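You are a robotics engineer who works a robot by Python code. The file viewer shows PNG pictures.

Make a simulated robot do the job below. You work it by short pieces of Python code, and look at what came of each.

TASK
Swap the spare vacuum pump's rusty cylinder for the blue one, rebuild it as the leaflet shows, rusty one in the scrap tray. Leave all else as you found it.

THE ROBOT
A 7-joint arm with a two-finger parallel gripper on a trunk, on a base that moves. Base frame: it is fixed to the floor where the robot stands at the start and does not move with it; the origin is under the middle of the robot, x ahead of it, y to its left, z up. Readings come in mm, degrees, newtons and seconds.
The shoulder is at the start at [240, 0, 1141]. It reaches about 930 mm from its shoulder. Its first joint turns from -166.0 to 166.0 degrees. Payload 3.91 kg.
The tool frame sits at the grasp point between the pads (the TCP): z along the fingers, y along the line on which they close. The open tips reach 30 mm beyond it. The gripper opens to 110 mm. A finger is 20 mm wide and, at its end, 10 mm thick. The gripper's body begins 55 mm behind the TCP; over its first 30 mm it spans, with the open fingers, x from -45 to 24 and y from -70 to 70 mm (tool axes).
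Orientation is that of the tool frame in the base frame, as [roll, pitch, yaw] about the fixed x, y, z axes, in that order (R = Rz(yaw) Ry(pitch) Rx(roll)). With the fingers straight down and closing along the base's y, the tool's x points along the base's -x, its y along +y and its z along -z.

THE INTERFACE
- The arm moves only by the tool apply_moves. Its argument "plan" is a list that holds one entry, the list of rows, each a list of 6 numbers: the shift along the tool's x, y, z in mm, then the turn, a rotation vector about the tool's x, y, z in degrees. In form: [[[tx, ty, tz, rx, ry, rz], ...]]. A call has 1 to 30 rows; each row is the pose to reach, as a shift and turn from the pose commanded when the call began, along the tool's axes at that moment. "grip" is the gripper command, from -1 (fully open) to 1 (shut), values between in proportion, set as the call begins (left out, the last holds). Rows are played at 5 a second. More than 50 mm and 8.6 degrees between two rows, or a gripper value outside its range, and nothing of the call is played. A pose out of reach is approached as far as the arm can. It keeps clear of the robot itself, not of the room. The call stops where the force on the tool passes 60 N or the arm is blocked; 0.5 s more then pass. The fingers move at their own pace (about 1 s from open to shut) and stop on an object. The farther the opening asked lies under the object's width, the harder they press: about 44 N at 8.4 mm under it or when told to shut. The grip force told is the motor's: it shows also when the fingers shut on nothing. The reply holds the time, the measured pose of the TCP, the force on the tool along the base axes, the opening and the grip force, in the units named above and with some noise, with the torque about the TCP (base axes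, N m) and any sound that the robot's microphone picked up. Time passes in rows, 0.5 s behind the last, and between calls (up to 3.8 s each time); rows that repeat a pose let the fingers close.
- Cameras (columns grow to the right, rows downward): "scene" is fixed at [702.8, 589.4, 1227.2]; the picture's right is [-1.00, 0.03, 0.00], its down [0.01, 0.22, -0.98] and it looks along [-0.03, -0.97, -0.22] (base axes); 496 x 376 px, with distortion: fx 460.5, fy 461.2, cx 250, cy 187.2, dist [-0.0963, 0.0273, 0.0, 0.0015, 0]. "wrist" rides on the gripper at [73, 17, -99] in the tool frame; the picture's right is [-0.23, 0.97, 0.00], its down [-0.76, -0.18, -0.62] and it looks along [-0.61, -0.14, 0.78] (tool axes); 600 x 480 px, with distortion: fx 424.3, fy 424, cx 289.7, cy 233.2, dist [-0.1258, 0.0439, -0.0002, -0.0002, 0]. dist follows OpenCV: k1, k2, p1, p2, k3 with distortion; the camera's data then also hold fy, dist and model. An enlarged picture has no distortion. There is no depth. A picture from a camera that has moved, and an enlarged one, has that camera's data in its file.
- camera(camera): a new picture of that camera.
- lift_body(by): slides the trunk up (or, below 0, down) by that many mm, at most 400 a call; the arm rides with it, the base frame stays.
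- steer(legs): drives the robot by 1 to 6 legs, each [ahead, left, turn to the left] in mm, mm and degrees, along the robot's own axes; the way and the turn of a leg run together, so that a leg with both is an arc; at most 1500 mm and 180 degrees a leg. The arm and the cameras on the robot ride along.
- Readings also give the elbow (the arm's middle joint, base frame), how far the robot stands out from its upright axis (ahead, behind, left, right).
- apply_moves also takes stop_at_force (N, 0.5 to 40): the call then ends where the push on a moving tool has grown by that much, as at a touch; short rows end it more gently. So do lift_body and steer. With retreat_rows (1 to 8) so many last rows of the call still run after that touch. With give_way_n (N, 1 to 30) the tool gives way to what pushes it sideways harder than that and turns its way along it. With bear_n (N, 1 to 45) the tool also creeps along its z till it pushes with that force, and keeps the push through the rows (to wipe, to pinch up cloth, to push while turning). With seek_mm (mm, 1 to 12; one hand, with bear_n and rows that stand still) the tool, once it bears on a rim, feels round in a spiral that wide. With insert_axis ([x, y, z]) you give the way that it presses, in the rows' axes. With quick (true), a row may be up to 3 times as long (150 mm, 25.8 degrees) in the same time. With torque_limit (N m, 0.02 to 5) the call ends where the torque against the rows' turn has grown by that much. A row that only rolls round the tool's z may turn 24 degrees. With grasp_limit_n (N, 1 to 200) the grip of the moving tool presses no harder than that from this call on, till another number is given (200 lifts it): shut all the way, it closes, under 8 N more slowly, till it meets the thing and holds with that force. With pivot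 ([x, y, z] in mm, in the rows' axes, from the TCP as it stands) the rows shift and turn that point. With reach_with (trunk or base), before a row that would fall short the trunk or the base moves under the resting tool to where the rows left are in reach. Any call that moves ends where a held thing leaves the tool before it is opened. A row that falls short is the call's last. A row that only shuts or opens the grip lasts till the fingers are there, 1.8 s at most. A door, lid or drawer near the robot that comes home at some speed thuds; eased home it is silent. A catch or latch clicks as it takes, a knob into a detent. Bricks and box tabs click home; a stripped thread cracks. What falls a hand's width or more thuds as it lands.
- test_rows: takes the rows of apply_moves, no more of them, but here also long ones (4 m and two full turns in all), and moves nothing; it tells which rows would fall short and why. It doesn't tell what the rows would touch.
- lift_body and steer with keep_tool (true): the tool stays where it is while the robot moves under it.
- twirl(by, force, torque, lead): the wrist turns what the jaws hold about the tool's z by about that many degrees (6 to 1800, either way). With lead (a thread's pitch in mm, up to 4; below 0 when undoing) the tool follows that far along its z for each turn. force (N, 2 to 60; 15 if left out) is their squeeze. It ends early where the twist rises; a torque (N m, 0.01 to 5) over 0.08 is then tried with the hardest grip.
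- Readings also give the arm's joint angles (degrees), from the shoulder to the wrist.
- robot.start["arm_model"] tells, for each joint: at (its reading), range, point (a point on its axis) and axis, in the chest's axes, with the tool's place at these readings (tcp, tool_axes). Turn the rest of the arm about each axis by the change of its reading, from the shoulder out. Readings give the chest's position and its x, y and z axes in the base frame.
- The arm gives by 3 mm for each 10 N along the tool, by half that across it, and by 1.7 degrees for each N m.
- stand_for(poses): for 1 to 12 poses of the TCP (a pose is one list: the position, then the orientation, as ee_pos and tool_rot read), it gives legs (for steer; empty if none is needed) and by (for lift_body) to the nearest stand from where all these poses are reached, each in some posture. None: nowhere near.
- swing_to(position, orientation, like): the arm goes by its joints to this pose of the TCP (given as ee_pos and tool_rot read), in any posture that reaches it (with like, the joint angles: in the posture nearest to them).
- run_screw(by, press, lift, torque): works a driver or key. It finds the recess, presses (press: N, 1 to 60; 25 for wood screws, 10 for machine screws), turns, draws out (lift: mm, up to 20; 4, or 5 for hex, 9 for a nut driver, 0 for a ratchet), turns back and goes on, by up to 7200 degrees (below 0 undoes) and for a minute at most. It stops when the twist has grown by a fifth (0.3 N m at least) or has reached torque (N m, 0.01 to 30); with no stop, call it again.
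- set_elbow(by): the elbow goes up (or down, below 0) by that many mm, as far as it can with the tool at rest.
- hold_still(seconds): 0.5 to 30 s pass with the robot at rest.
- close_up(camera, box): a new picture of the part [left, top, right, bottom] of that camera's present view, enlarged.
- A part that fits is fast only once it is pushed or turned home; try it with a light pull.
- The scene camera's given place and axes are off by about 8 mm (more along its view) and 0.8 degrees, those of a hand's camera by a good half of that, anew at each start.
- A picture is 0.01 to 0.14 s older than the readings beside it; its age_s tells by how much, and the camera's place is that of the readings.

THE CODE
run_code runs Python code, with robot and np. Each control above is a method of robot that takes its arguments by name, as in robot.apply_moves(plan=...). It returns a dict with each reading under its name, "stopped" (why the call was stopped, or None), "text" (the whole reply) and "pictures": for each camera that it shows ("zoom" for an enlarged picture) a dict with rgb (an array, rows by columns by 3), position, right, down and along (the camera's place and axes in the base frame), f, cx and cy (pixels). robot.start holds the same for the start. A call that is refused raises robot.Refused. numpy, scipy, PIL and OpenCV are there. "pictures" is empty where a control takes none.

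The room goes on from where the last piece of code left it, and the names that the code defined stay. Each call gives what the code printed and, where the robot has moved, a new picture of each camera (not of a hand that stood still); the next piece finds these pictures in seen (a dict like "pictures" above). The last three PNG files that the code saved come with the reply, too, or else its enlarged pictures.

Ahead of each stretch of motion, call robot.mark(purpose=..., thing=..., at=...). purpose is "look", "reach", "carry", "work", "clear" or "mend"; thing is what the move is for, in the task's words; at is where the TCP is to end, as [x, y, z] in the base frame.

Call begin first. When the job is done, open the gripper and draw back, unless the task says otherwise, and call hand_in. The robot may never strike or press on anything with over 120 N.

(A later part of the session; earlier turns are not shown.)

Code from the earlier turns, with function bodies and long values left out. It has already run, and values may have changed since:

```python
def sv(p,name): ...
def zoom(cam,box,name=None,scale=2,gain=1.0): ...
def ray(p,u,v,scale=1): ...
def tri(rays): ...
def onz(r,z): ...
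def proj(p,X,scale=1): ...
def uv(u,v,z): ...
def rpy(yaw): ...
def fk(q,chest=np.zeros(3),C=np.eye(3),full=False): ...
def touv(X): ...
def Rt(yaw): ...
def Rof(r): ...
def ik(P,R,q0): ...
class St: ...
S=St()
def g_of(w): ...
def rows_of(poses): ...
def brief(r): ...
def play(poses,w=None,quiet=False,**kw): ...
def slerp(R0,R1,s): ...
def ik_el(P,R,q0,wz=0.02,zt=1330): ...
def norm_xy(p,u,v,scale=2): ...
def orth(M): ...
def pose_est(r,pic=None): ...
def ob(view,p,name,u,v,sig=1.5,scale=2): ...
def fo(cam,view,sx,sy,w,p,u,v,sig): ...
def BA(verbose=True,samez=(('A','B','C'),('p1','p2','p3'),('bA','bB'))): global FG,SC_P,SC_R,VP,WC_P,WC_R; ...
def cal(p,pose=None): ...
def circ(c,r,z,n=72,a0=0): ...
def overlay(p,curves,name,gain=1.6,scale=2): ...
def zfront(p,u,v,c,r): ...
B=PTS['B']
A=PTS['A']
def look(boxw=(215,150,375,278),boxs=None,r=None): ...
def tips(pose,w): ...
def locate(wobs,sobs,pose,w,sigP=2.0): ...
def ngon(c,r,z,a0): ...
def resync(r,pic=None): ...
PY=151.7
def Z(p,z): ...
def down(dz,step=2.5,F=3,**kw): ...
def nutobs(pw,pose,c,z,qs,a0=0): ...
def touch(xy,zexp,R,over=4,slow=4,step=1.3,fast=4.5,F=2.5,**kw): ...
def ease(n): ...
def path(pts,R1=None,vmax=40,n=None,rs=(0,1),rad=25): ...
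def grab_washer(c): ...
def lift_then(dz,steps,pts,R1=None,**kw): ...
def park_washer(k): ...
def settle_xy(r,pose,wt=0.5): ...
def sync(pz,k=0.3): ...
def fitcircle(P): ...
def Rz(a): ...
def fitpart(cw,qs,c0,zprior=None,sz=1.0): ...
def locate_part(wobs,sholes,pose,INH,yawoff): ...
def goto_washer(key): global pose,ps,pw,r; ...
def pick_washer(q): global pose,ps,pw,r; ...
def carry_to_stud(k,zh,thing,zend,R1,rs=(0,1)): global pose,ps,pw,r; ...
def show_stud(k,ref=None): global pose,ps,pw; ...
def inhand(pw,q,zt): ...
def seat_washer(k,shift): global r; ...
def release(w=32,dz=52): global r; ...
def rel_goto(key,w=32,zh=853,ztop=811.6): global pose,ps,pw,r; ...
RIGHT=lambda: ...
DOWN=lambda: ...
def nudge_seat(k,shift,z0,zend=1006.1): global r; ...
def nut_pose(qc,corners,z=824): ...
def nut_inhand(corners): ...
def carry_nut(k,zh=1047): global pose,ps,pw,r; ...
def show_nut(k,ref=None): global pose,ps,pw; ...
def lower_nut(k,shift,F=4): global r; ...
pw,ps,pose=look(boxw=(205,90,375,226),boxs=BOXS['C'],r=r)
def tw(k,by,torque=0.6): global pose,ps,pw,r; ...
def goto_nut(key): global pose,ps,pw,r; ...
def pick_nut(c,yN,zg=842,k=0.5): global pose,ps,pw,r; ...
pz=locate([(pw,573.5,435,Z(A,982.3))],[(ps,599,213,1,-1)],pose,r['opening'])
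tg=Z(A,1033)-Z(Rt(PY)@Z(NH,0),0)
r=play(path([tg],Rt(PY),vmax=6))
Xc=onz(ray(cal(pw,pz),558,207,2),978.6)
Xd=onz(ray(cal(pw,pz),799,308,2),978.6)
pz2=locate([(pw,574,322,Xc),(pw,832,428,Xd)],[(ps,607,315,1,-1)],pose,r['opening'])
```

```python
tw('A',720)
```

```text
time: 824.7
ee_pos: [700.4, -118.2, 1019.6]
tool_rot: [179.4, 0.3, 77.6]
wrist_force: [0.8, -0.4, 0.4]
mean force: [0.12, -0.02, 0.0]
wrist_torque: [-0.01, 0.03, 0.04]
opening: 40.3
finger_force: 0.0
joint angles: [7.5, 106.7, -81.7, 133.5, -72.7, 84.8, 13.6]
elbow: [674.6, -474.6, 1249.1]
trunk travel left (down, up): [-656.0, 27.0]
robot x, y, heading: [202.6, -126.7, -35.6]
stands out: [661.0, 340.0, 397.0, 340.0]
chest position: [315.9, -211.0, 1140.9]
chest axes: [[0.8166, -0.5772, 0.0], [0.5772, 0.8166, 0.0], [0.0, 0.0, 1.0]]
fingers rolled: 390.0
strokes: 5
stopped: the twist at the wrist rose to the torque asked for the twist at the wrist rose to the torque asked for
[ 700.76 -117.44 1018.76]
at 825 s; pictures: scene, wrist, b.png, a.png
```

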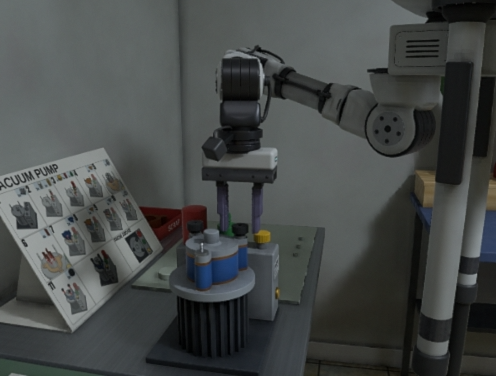

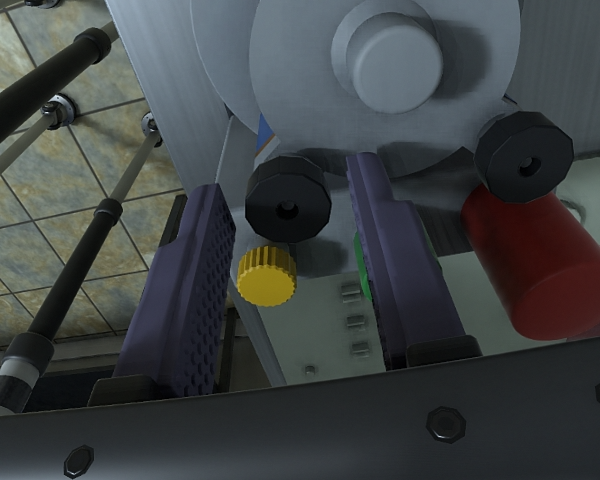

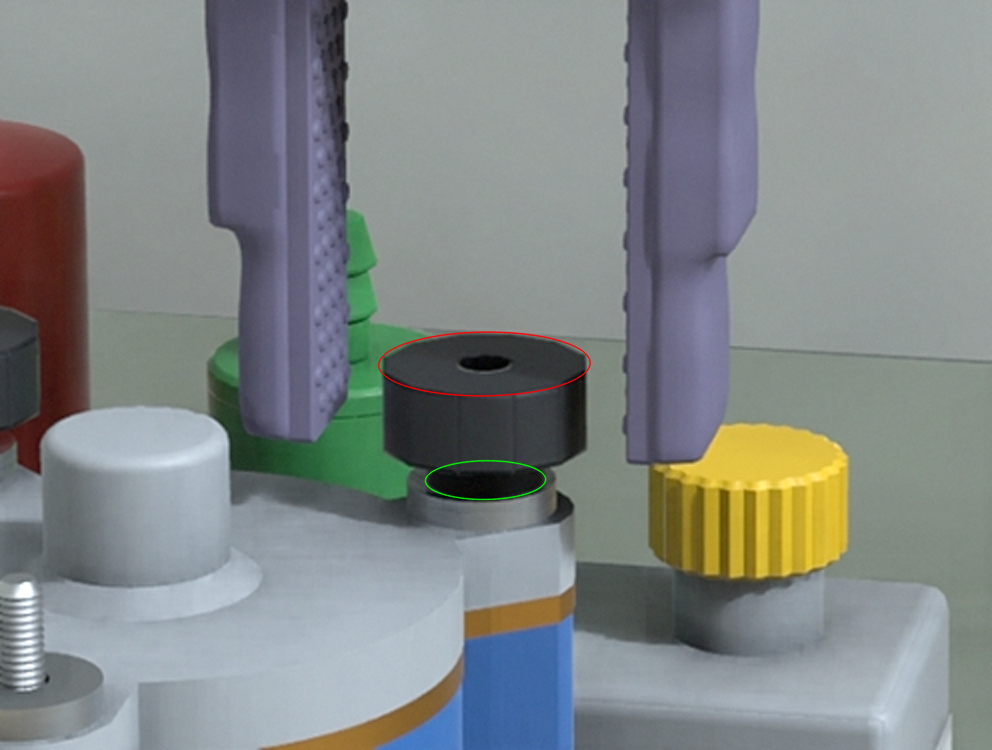

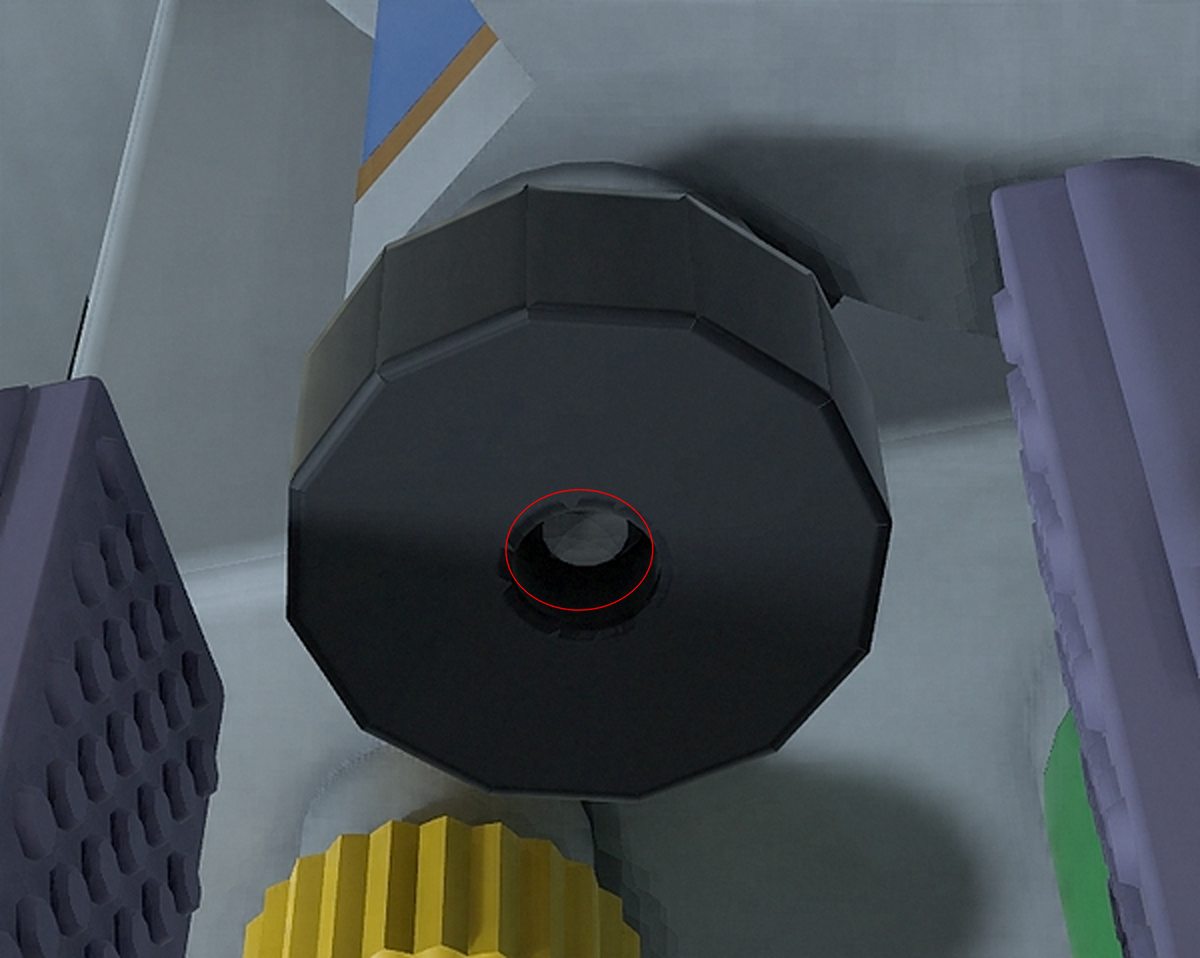

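```python
goto_nut('nutB')
```

```text
42 15 7.594762036779857
[ 709.   47. 1032.] 77.6 ; [ 711.   40. 1063.] 79.0 ; [ 718.    1. 1066.] 86.6 ; [ 725.  -39. 1066.] 94.2 ; [ 732.  -80. 1066.] 101.8 ; [ 740. -119. 1060.] 109.4 ; [ 747. -155. 1043.] 117.0 ; [ 755. -186. 1018.] 124.6 ; [ 762. -216.  991.] 132.2 ; [ 769. -245.  963.] 139.8 ; [ 774. -265.  929.] 147.2 ; [ 775. -270.  898.] 151.7 ; [ 775. -270.  877.] 151.7 ; [ 775. -270.  869.] 151.7 ; [ 775. -270.  868.] 151.7 ; time: 828.0 | ee_pos: [692.7, -439.9, 866.3] | tool_rot: [179.9, -0.2, 151.7] | wrist_force: [-0.6, 0.1, 0.4] | wrist_torque: [0.0, 0.0, 0.02] | opening: 40.3 | finger_force: 0.2 | joint angles: [62.7, 81.8, -98.9, 133.5, -101.9, 89.3, -115.4] | elbow: [383.3, -624.0, 1083.7] | trunk [-656.0, 27.0]
   >> None ["joints allow a turn about the tool's z of: [290.0, -60.0]"]
   meas-cmd [ 0.5  1.4 -1.7]
[ 692.55 -439.48  866.06]
at 828 s; pictures: scene, wrist, a.png, b.png
```

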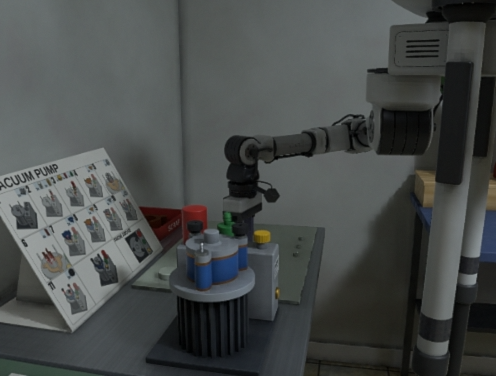

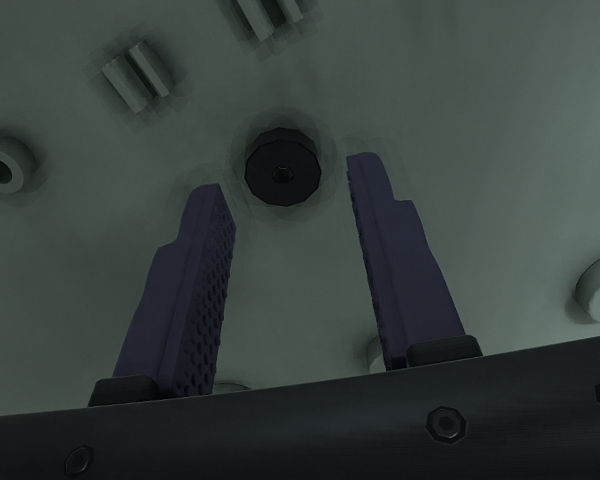

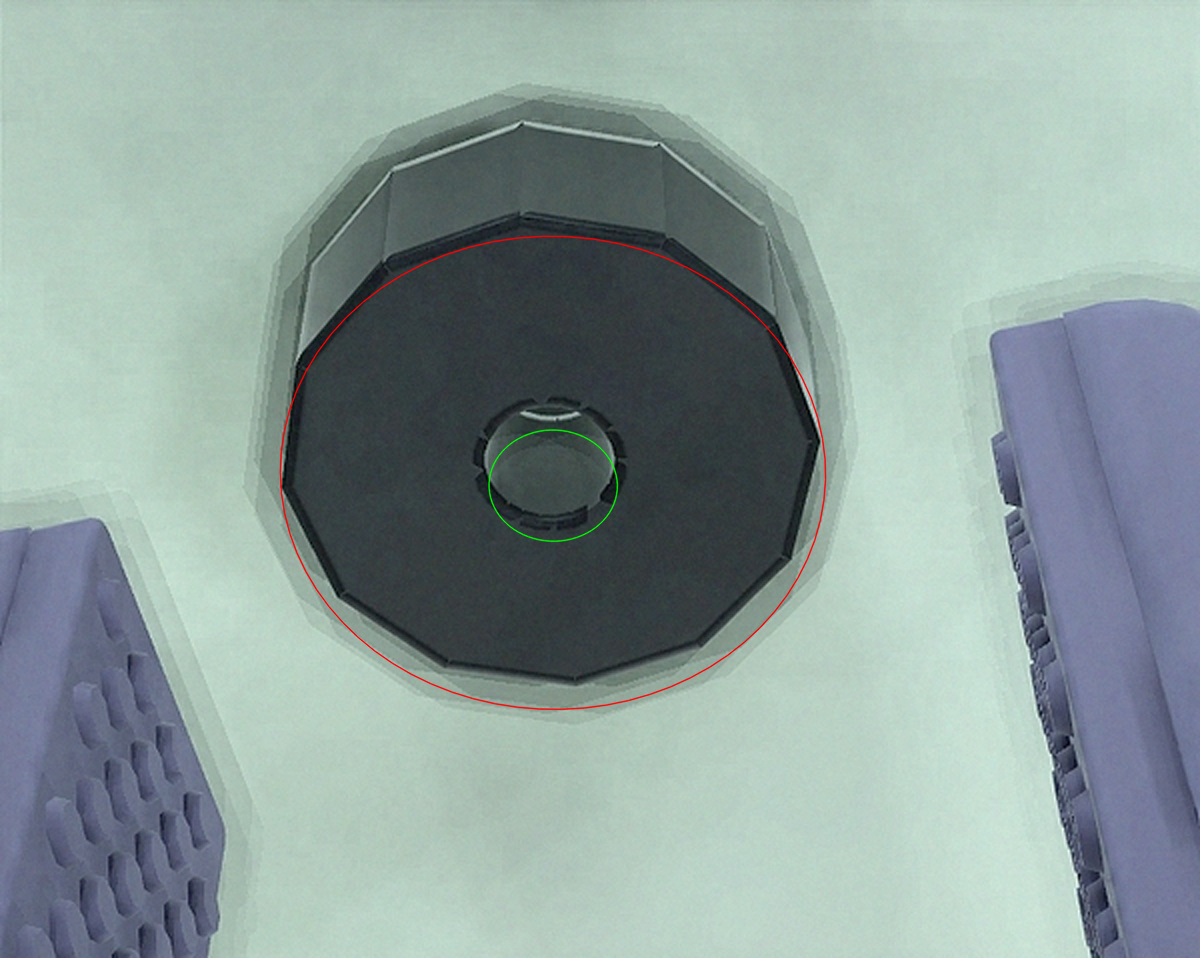

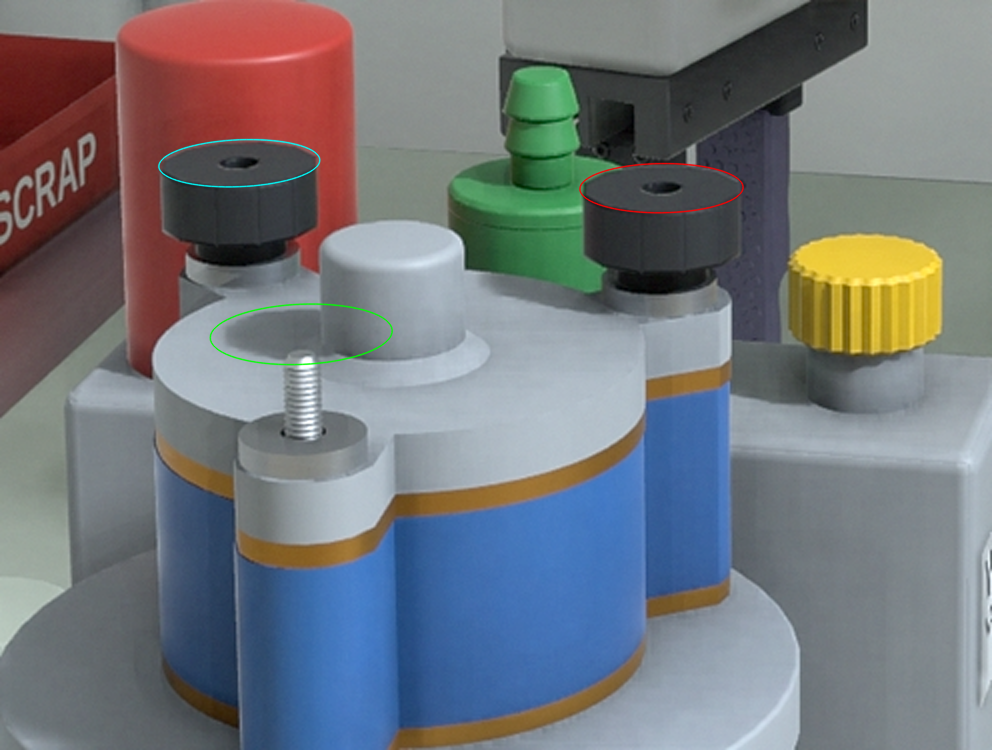

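```python
c,yN=nut_pose((550,463),[(283,487),(821,440),(524,211),(576,684),(297,364),(790,560),(339,596),(778,323)])
print(yN,c-pose[0])
ok=pick_nut(c,yN,k=0.55);print(ok)
```

```text
centre [ 691.1 -440.5  824. ] radii [13.81 13.87 13.99 13.77 13.81 13.83 13.8  13.85] corner angle -6.2116591509373995 mean of corners [ 691.14 -440.48  824.  ]
158.7883408490626 [ -1.44  -1.02 -42.06]
time: 829.7 | ee_pos: [692.1, -441.1, 842.4] | tool_rot: [179.9, 0.4, 158.7] | wrist_force: [-1.2, 0.0, 0.5] | wrist_torque: [0.01, 0.0, 0.0] | opening: 36.5 | finger_force: 0.1 | joint angles: [63.3, 80.4, -102.8, 132.7, -105.8, 86.9, -123.1] | elbow: [379.4, -623.0, 1073.1] | trunk [-656.0, 27.0]
   >> None ["joints allow a turn about the tool's z of: [300.0, -50.0]"]
   meas-cmd [ 1.  -0.6  0.4]
[ 692.07 -442.12  842.34] [ 0.97 -1.62  0.34]
time: 831.5 | ee_pos: [692.5, -441.1, 842.3] | tool_rot: [-179.9, -0.1, 158.7] | wrist_force: [-0.1, -0.5, -0.1] | wrist_torque: [0.02, 0.01, 0.01] | opening: 26.1 | finger_force: 24.0 | joint angles: [62.9, 80.6, -102.8, 132.5, -105.7, 87.2, -122.8] | elbow: [383.6, -621.1, 1074.1] | trunk [-656.0, 27.0]
   >> None ['mean force: [-0.09, -0.04, 0.08]', "joints allow a turn about the tool's z of: [300.0, -50.0]"]
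   meas-cmd [ 1.4 -0.6  0.3]
[ 692.16 -440.93  842.25]
True
at 832 s; pictures: scene, wrist, c.png, a.png
```

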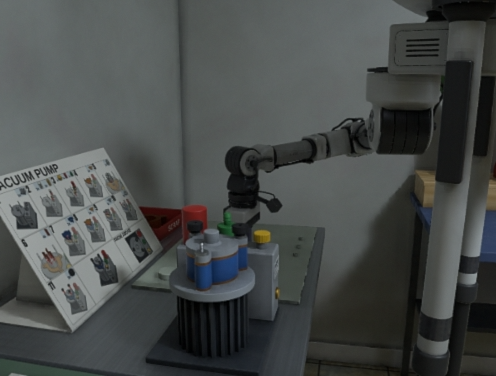

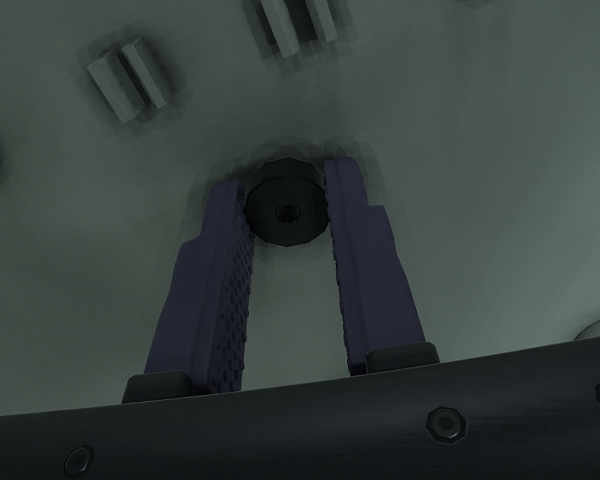

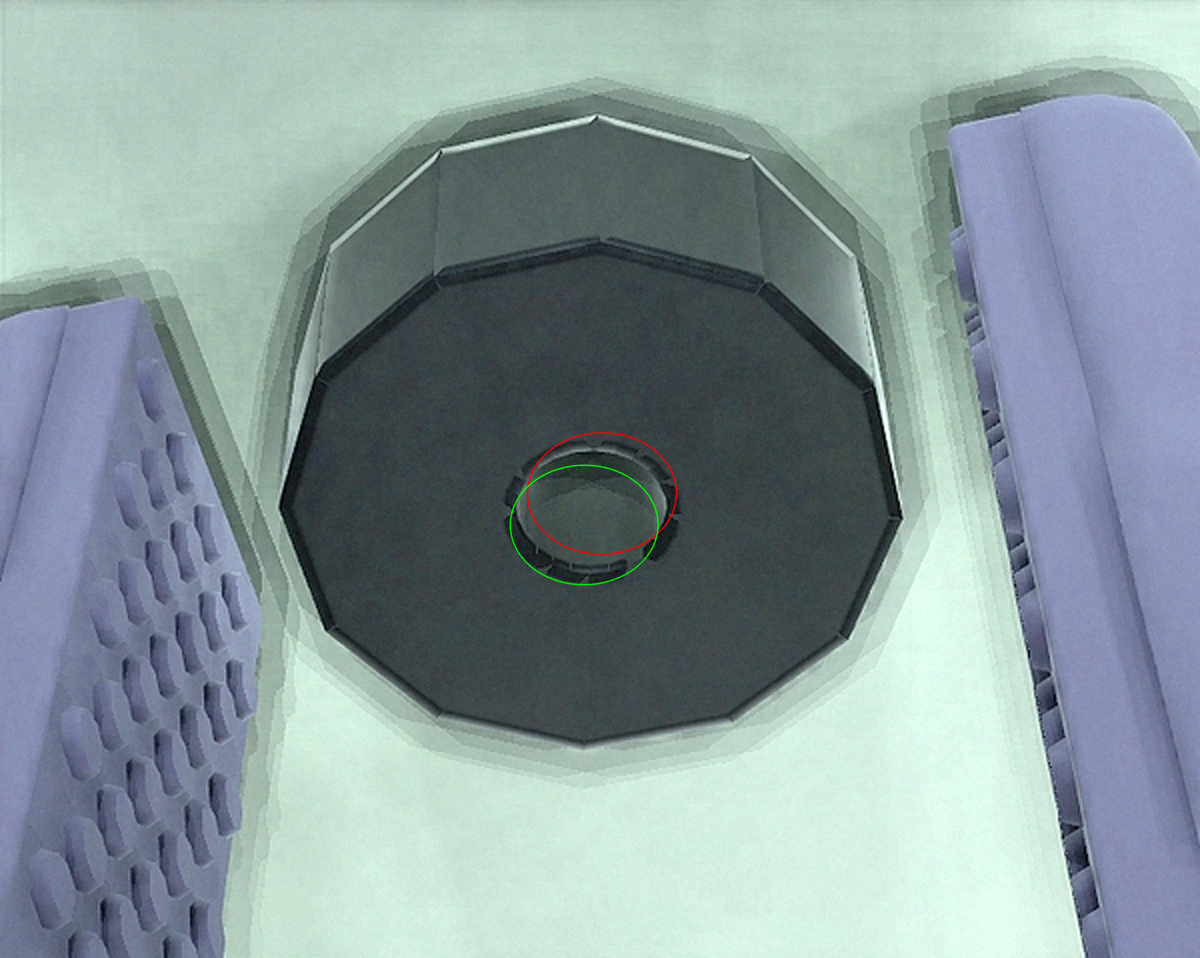

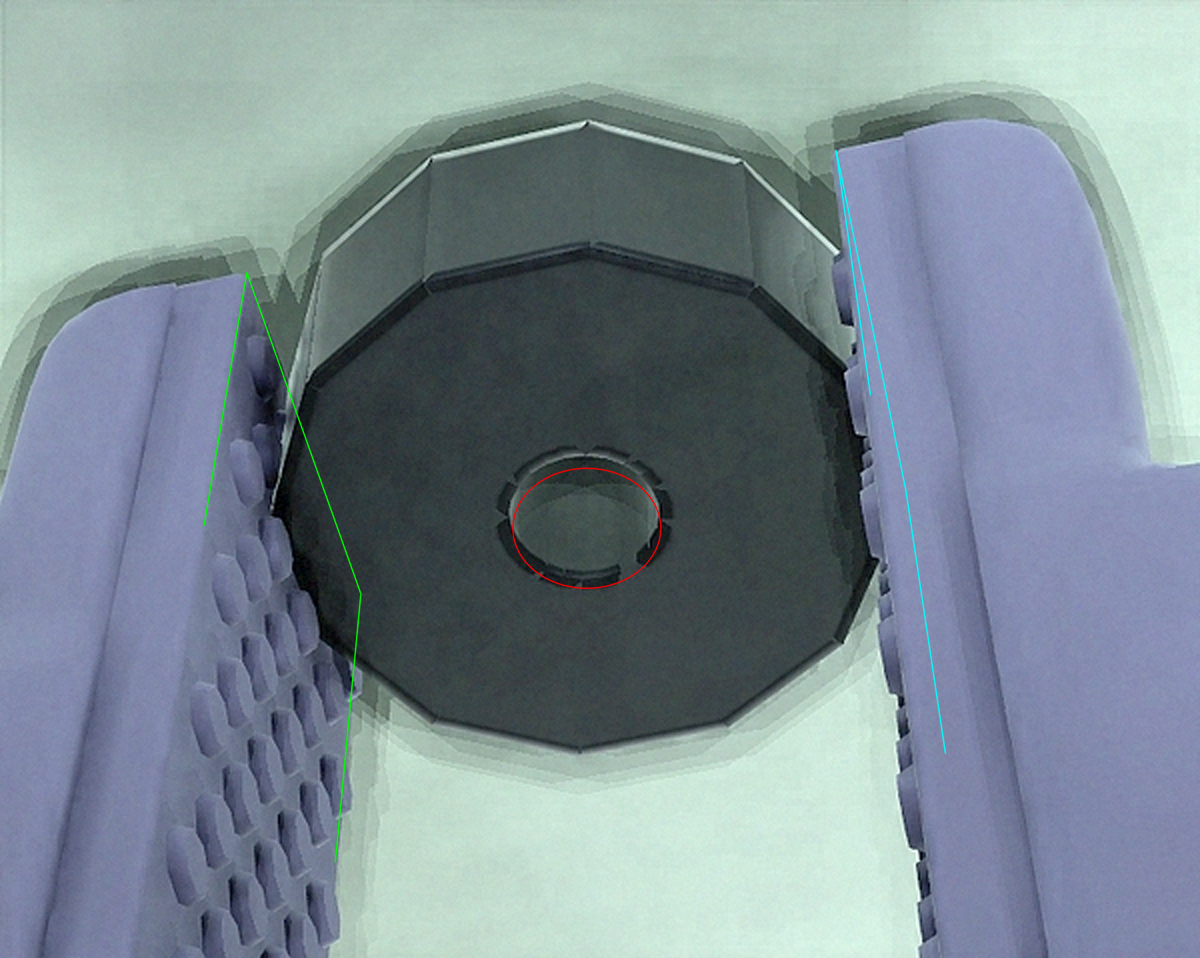

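```python
NH=inhand(pw,(584.5,515),18.3);print(NH)
carry_nut('B')
```

```text
[ 0.69  0.12 18.3 ]
time: 835.3 | ee_pos: [755.2, -43.4, 1047.2] | tool_rot: [-179.9, 0.3, 151.8] | wrist_force: [0.2, 0.1, -0.1] | wrist_torque: [-0.03, 0.05, 0.02] | opening: 26.1 | finger_force: 24.0 | joint angles: [-6.5, 108.5, -83.6, 116.8, -71.0, 87.3, -63.2] | elbow: [712.6, -402.1, 1259.2] | trunk [-656.0, 27.0]
   >> None ["joints allow a turn about the tool's z of: [240.0, -110.0]"]
   meas-cmd [-2.75  0.64  0.2 ]
[ 755.14  -43.29 1046.81]
at 835 s; pictures: scene, wrist, a.png, b.png
```

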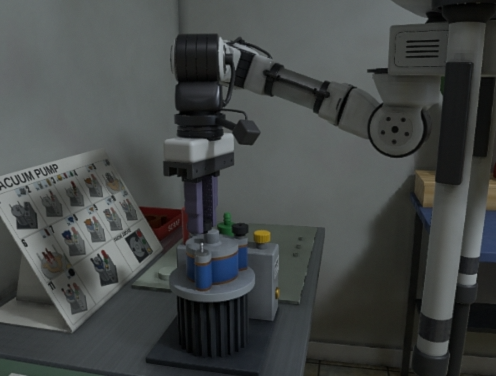

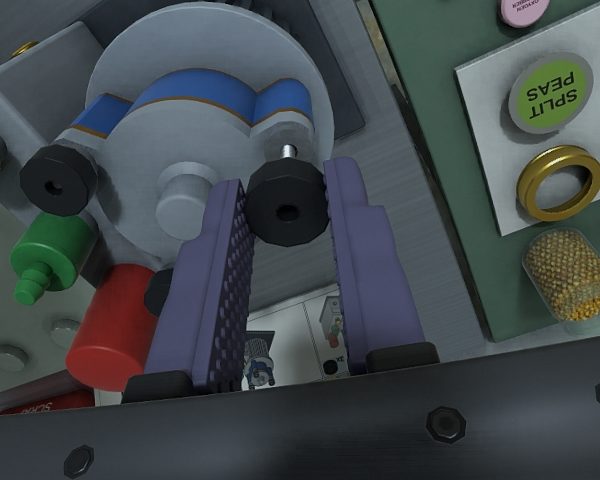

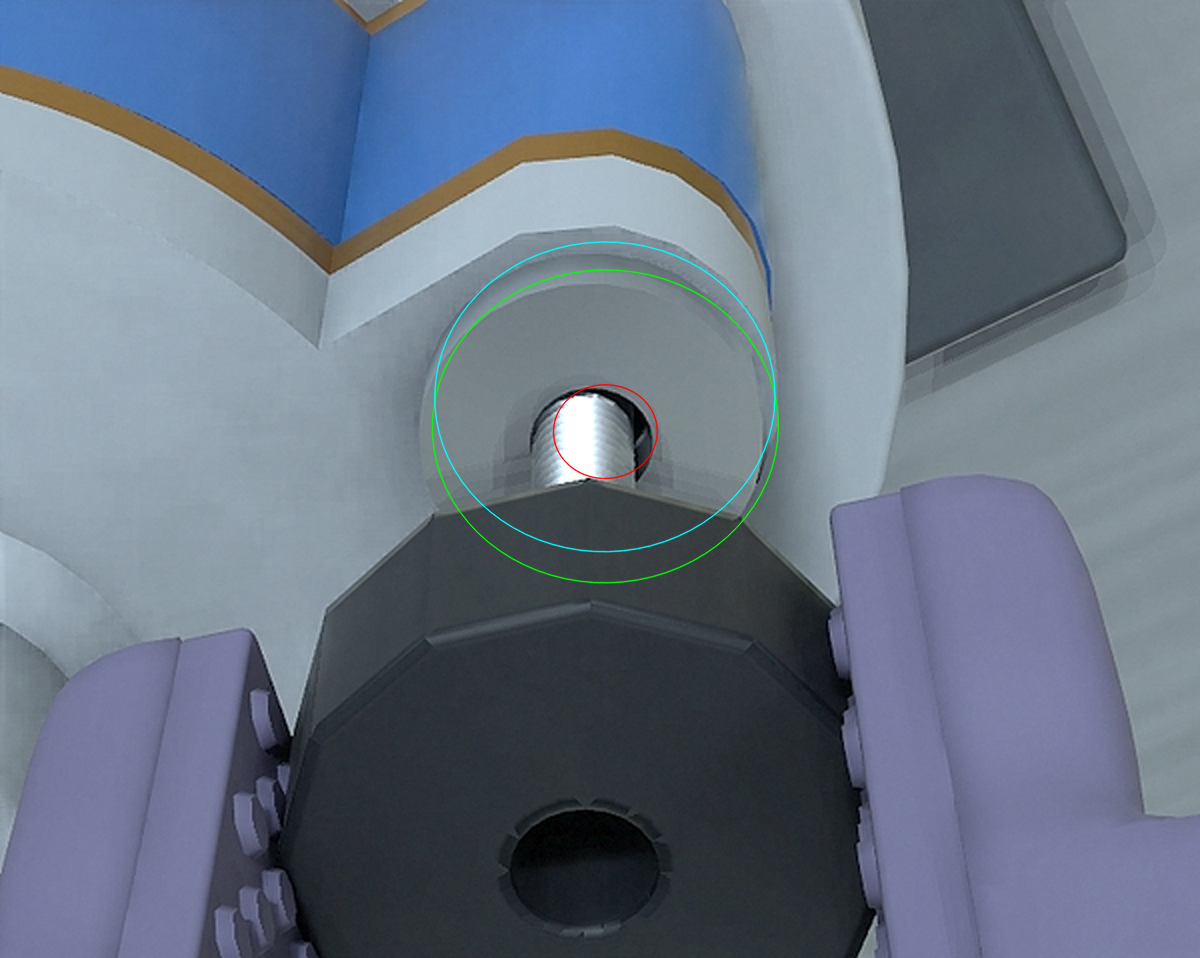

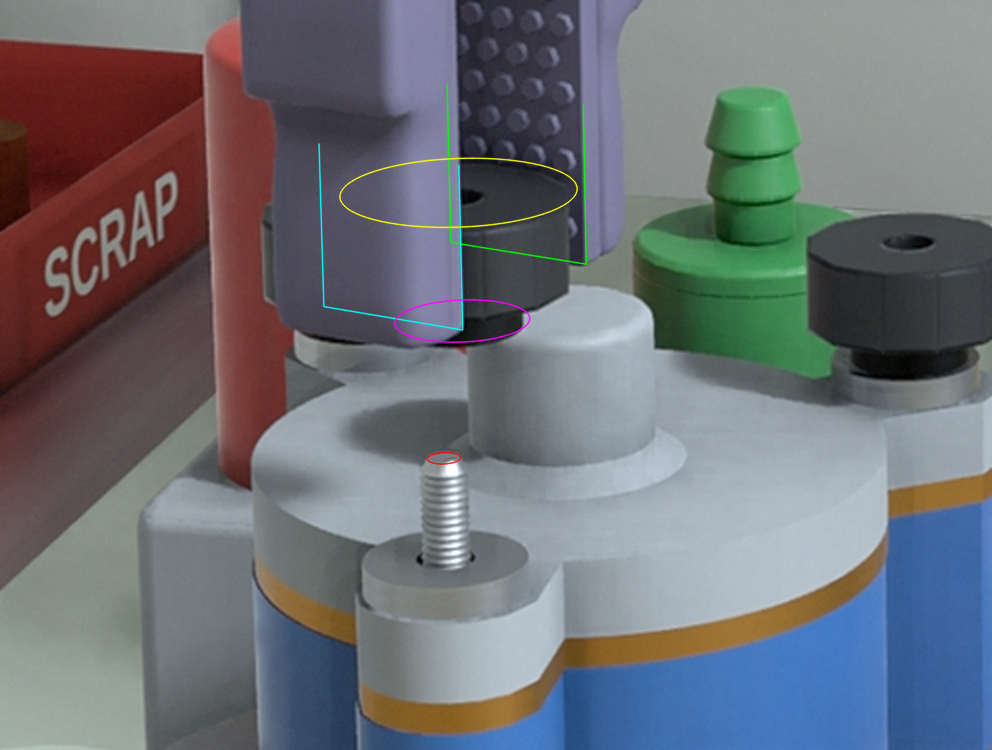

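```python
pz=locate([(pw,583,440,Z(B,982.3))],[(ps,582,264,1,-1)],pose,r['opening']);print(pz[0],S.P)
Xc=onz(ray(cal(pw,pz),319,348,2),978.6);Xd=onz(ray(cal(pw,pz),612,226,2),978.6)
tg=Z(B,1033)-Z(Rt(PY)@Z(NH,0),0);print(tg,tg-pz[0])
sync(pz,0.45);print(S.P,tg-S.P)
r=play(path([tg],Rt(PY),vmax=6))
show_nut('B',tg)
```

```text
resid [-0.01 -0.15  0.17  0.12]
[ 755.47  -41.89 1047.14] [ 757.95  -44.04 1047.  ]
[ 757.95  -44.04 1033.  ] [  2.48  -2.15 -14.14]
[ 756.59  -42.86 1047.08] [  1.36  -1.18 -14.08]
time: 836.6 | ee_pos: [756.1, -46.0, 1033.8] | tool_rot: [180.0, 0.3, 151.8] | wrist_force: [0.0, 0.1, -0.1] | wrist_torque: [0.0, -0.02, 0.03] | opening: 26.1 | finger_force: 23.9 | joint angles: [-6.2, 107.6, -85.0, 117.4, -72.4, 86.3, -63.3] | elbow: [713.0, -406.0, 1252.0] | trunk [-656.0, 27.0]
   >> None ["joints allow a turn about the tool's z of: [240.0, -110.0]"]
   meas-cmd [-1.85 -1.96  0.8 ]
[ 756.53  -45.41 1033.84]
at 837 s; pictures: scene, wrist, a.png, b.png
```

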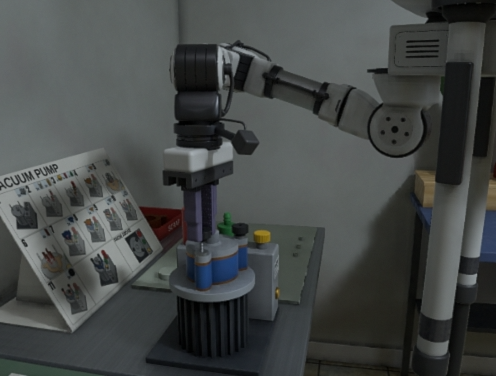

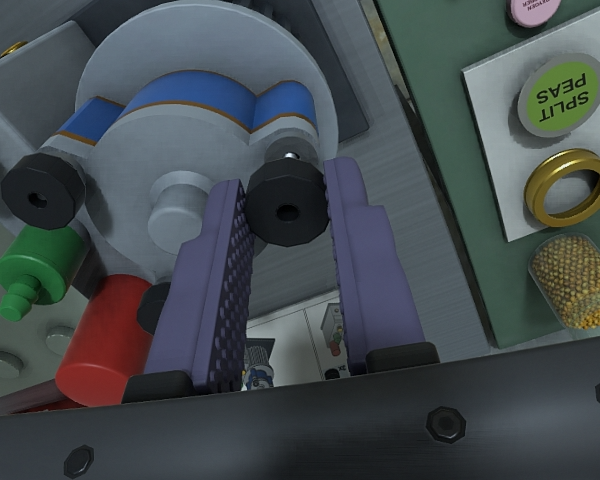

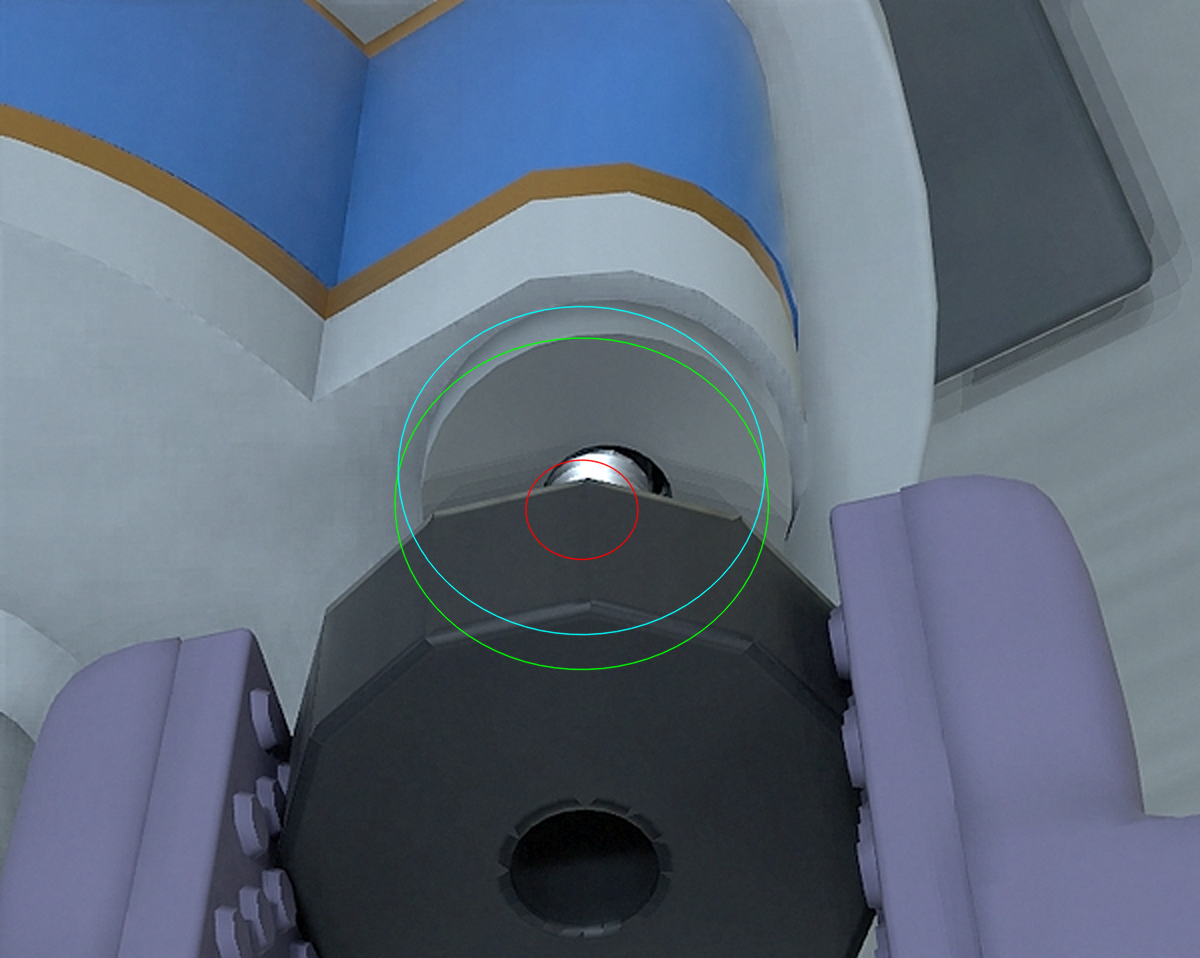

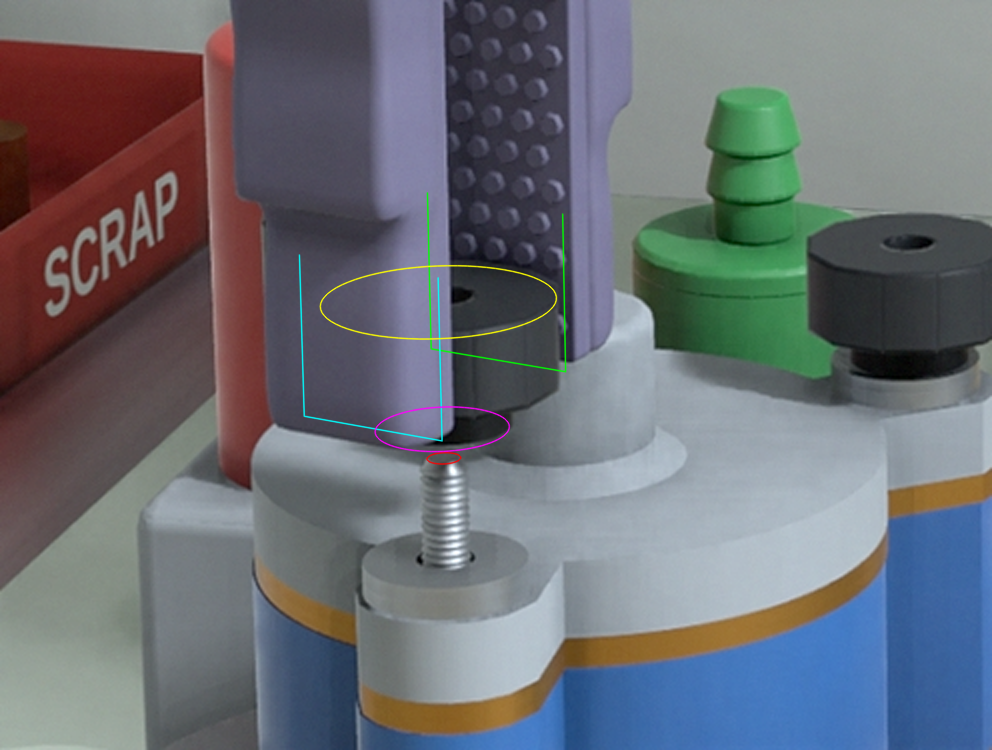

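```python
pz2=locate([(pw,313,401,Xc),(pw,631,270,Xd)],[(ps,571,362,1,-1)],pose,r['opening']);print(pz2[0],S.P,tg-pz2[0])
```

```text
resid [ 0.35  0.06 -0.08  0.22 -0.55 -0.15]
[ 757.38  -44.83 1033.9 ] [ 757.95  -44.04 1033.  ] [ 0.56  0.78 -0.9 ]
at 837 s; pictures: none, as the robot has not moved
```

```python
lower_nut('B',np.array([0.45,0.5,0]))
```

```text
time: 839.4 | ee_pos: [757.3, -44.7, 1022.5] | tool_rot: [180.0, 0.3, 151.8] | wrist_force: [-0.7, 0.0, 1.0] | wrist_torque: [-0.01, -0.02, 0.01] | opening: 26.0 | finger_force: 23.2 | joint angles: [-6.5, 106.8, -86.4, 117.8, -73.8, 85.3, -63.0] | elbow: [711.0, -401.1, 1245.1] | trunk [-655.0, 27.0]
   >> stopped in row 11: the force on the tool changed by as much as was asked; the commanded pose now lies on the row's line, as far along as the tool got ["joints allow a turn about the tool's z of: [240.0, -110.0]", "stopped in row 11: the force on the tool changed by as much as was asked; the commanded pose now lies on the row's line, as far along as the tool got"]
   meas-cmd [-1.1  -1.16  8.4 ]
[ 757.23  -44.11 1021.79]
at 839 s; pictures: scene, wrist, a.png, b.png
```

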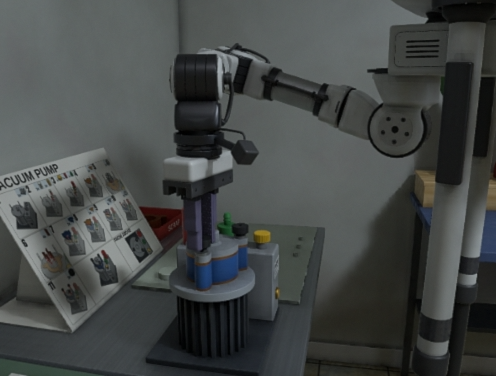

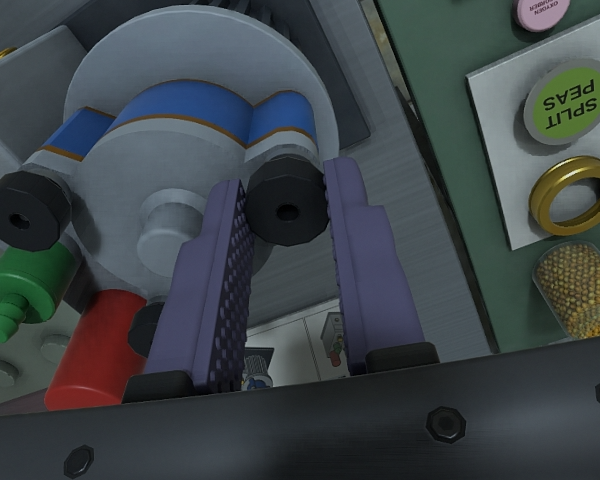

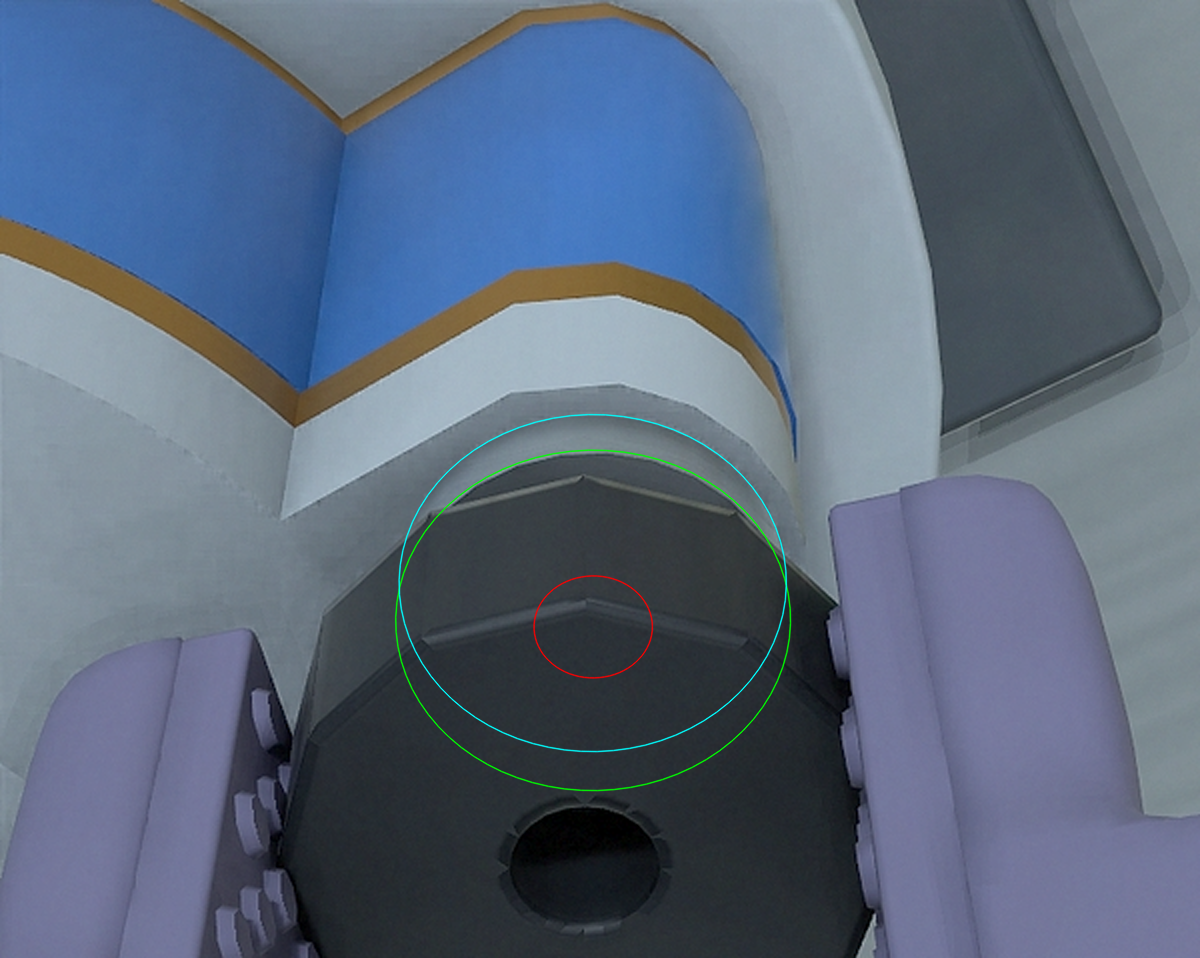

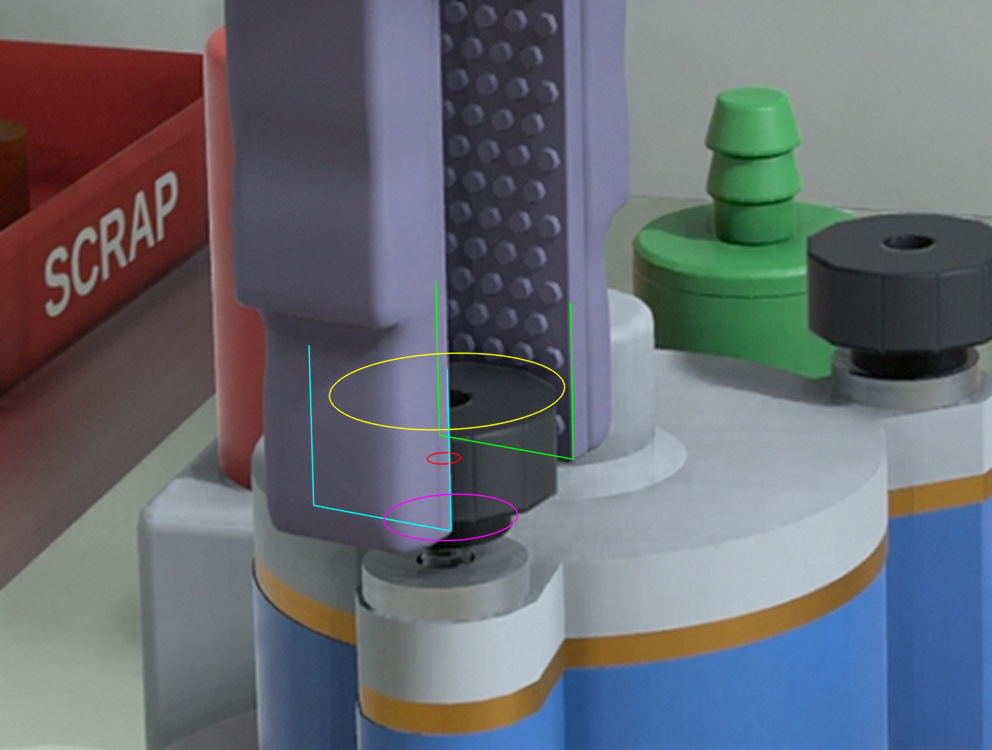

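```python
robot.mark(purpose='work',thing='thumb nut: screw it down',at=[float(x) for x in Z(B,1018)])
tw('B',1800)
```

```text
time: 899.3
ee_pos: [756.9, -44.3, 1019.2]
tool_rot: [-179.7, -0.7, -68.5]
wrist_force: [-0.5, -0.4, 0.1]
mean force: [0.29, -0.04, -0.01]
wrist_torque: [0.03, 0.01, -0.02]
opening: 40.3
finger_force: 0.1
joint angles: [-7.3, 123.8, -97.3, 117.9, -62.5, 69.7, 151.3]
elbow: [682.0, -378.8, 1336.4]
trunk travel left (down, up): [-655.0, 27.0]
robot x, y, heading: [202.6, -126.7, -35.6]
stands out: [613.0, 340.0, 451.0, 340.0]
chest position: [315.3, -211.4, 1140.2]
chest axes: [[0.8166, -0.5772, 0.0], [0.5772, 0.8166, 0.0], [0.0, 0.0, 1.0]]
fingers rolled: 1120.0
strokes: 7 None
[ 757.34  -44.54 1019.7 ]
at 899 s; pictures: scene, wrist, b.png, a.png
```

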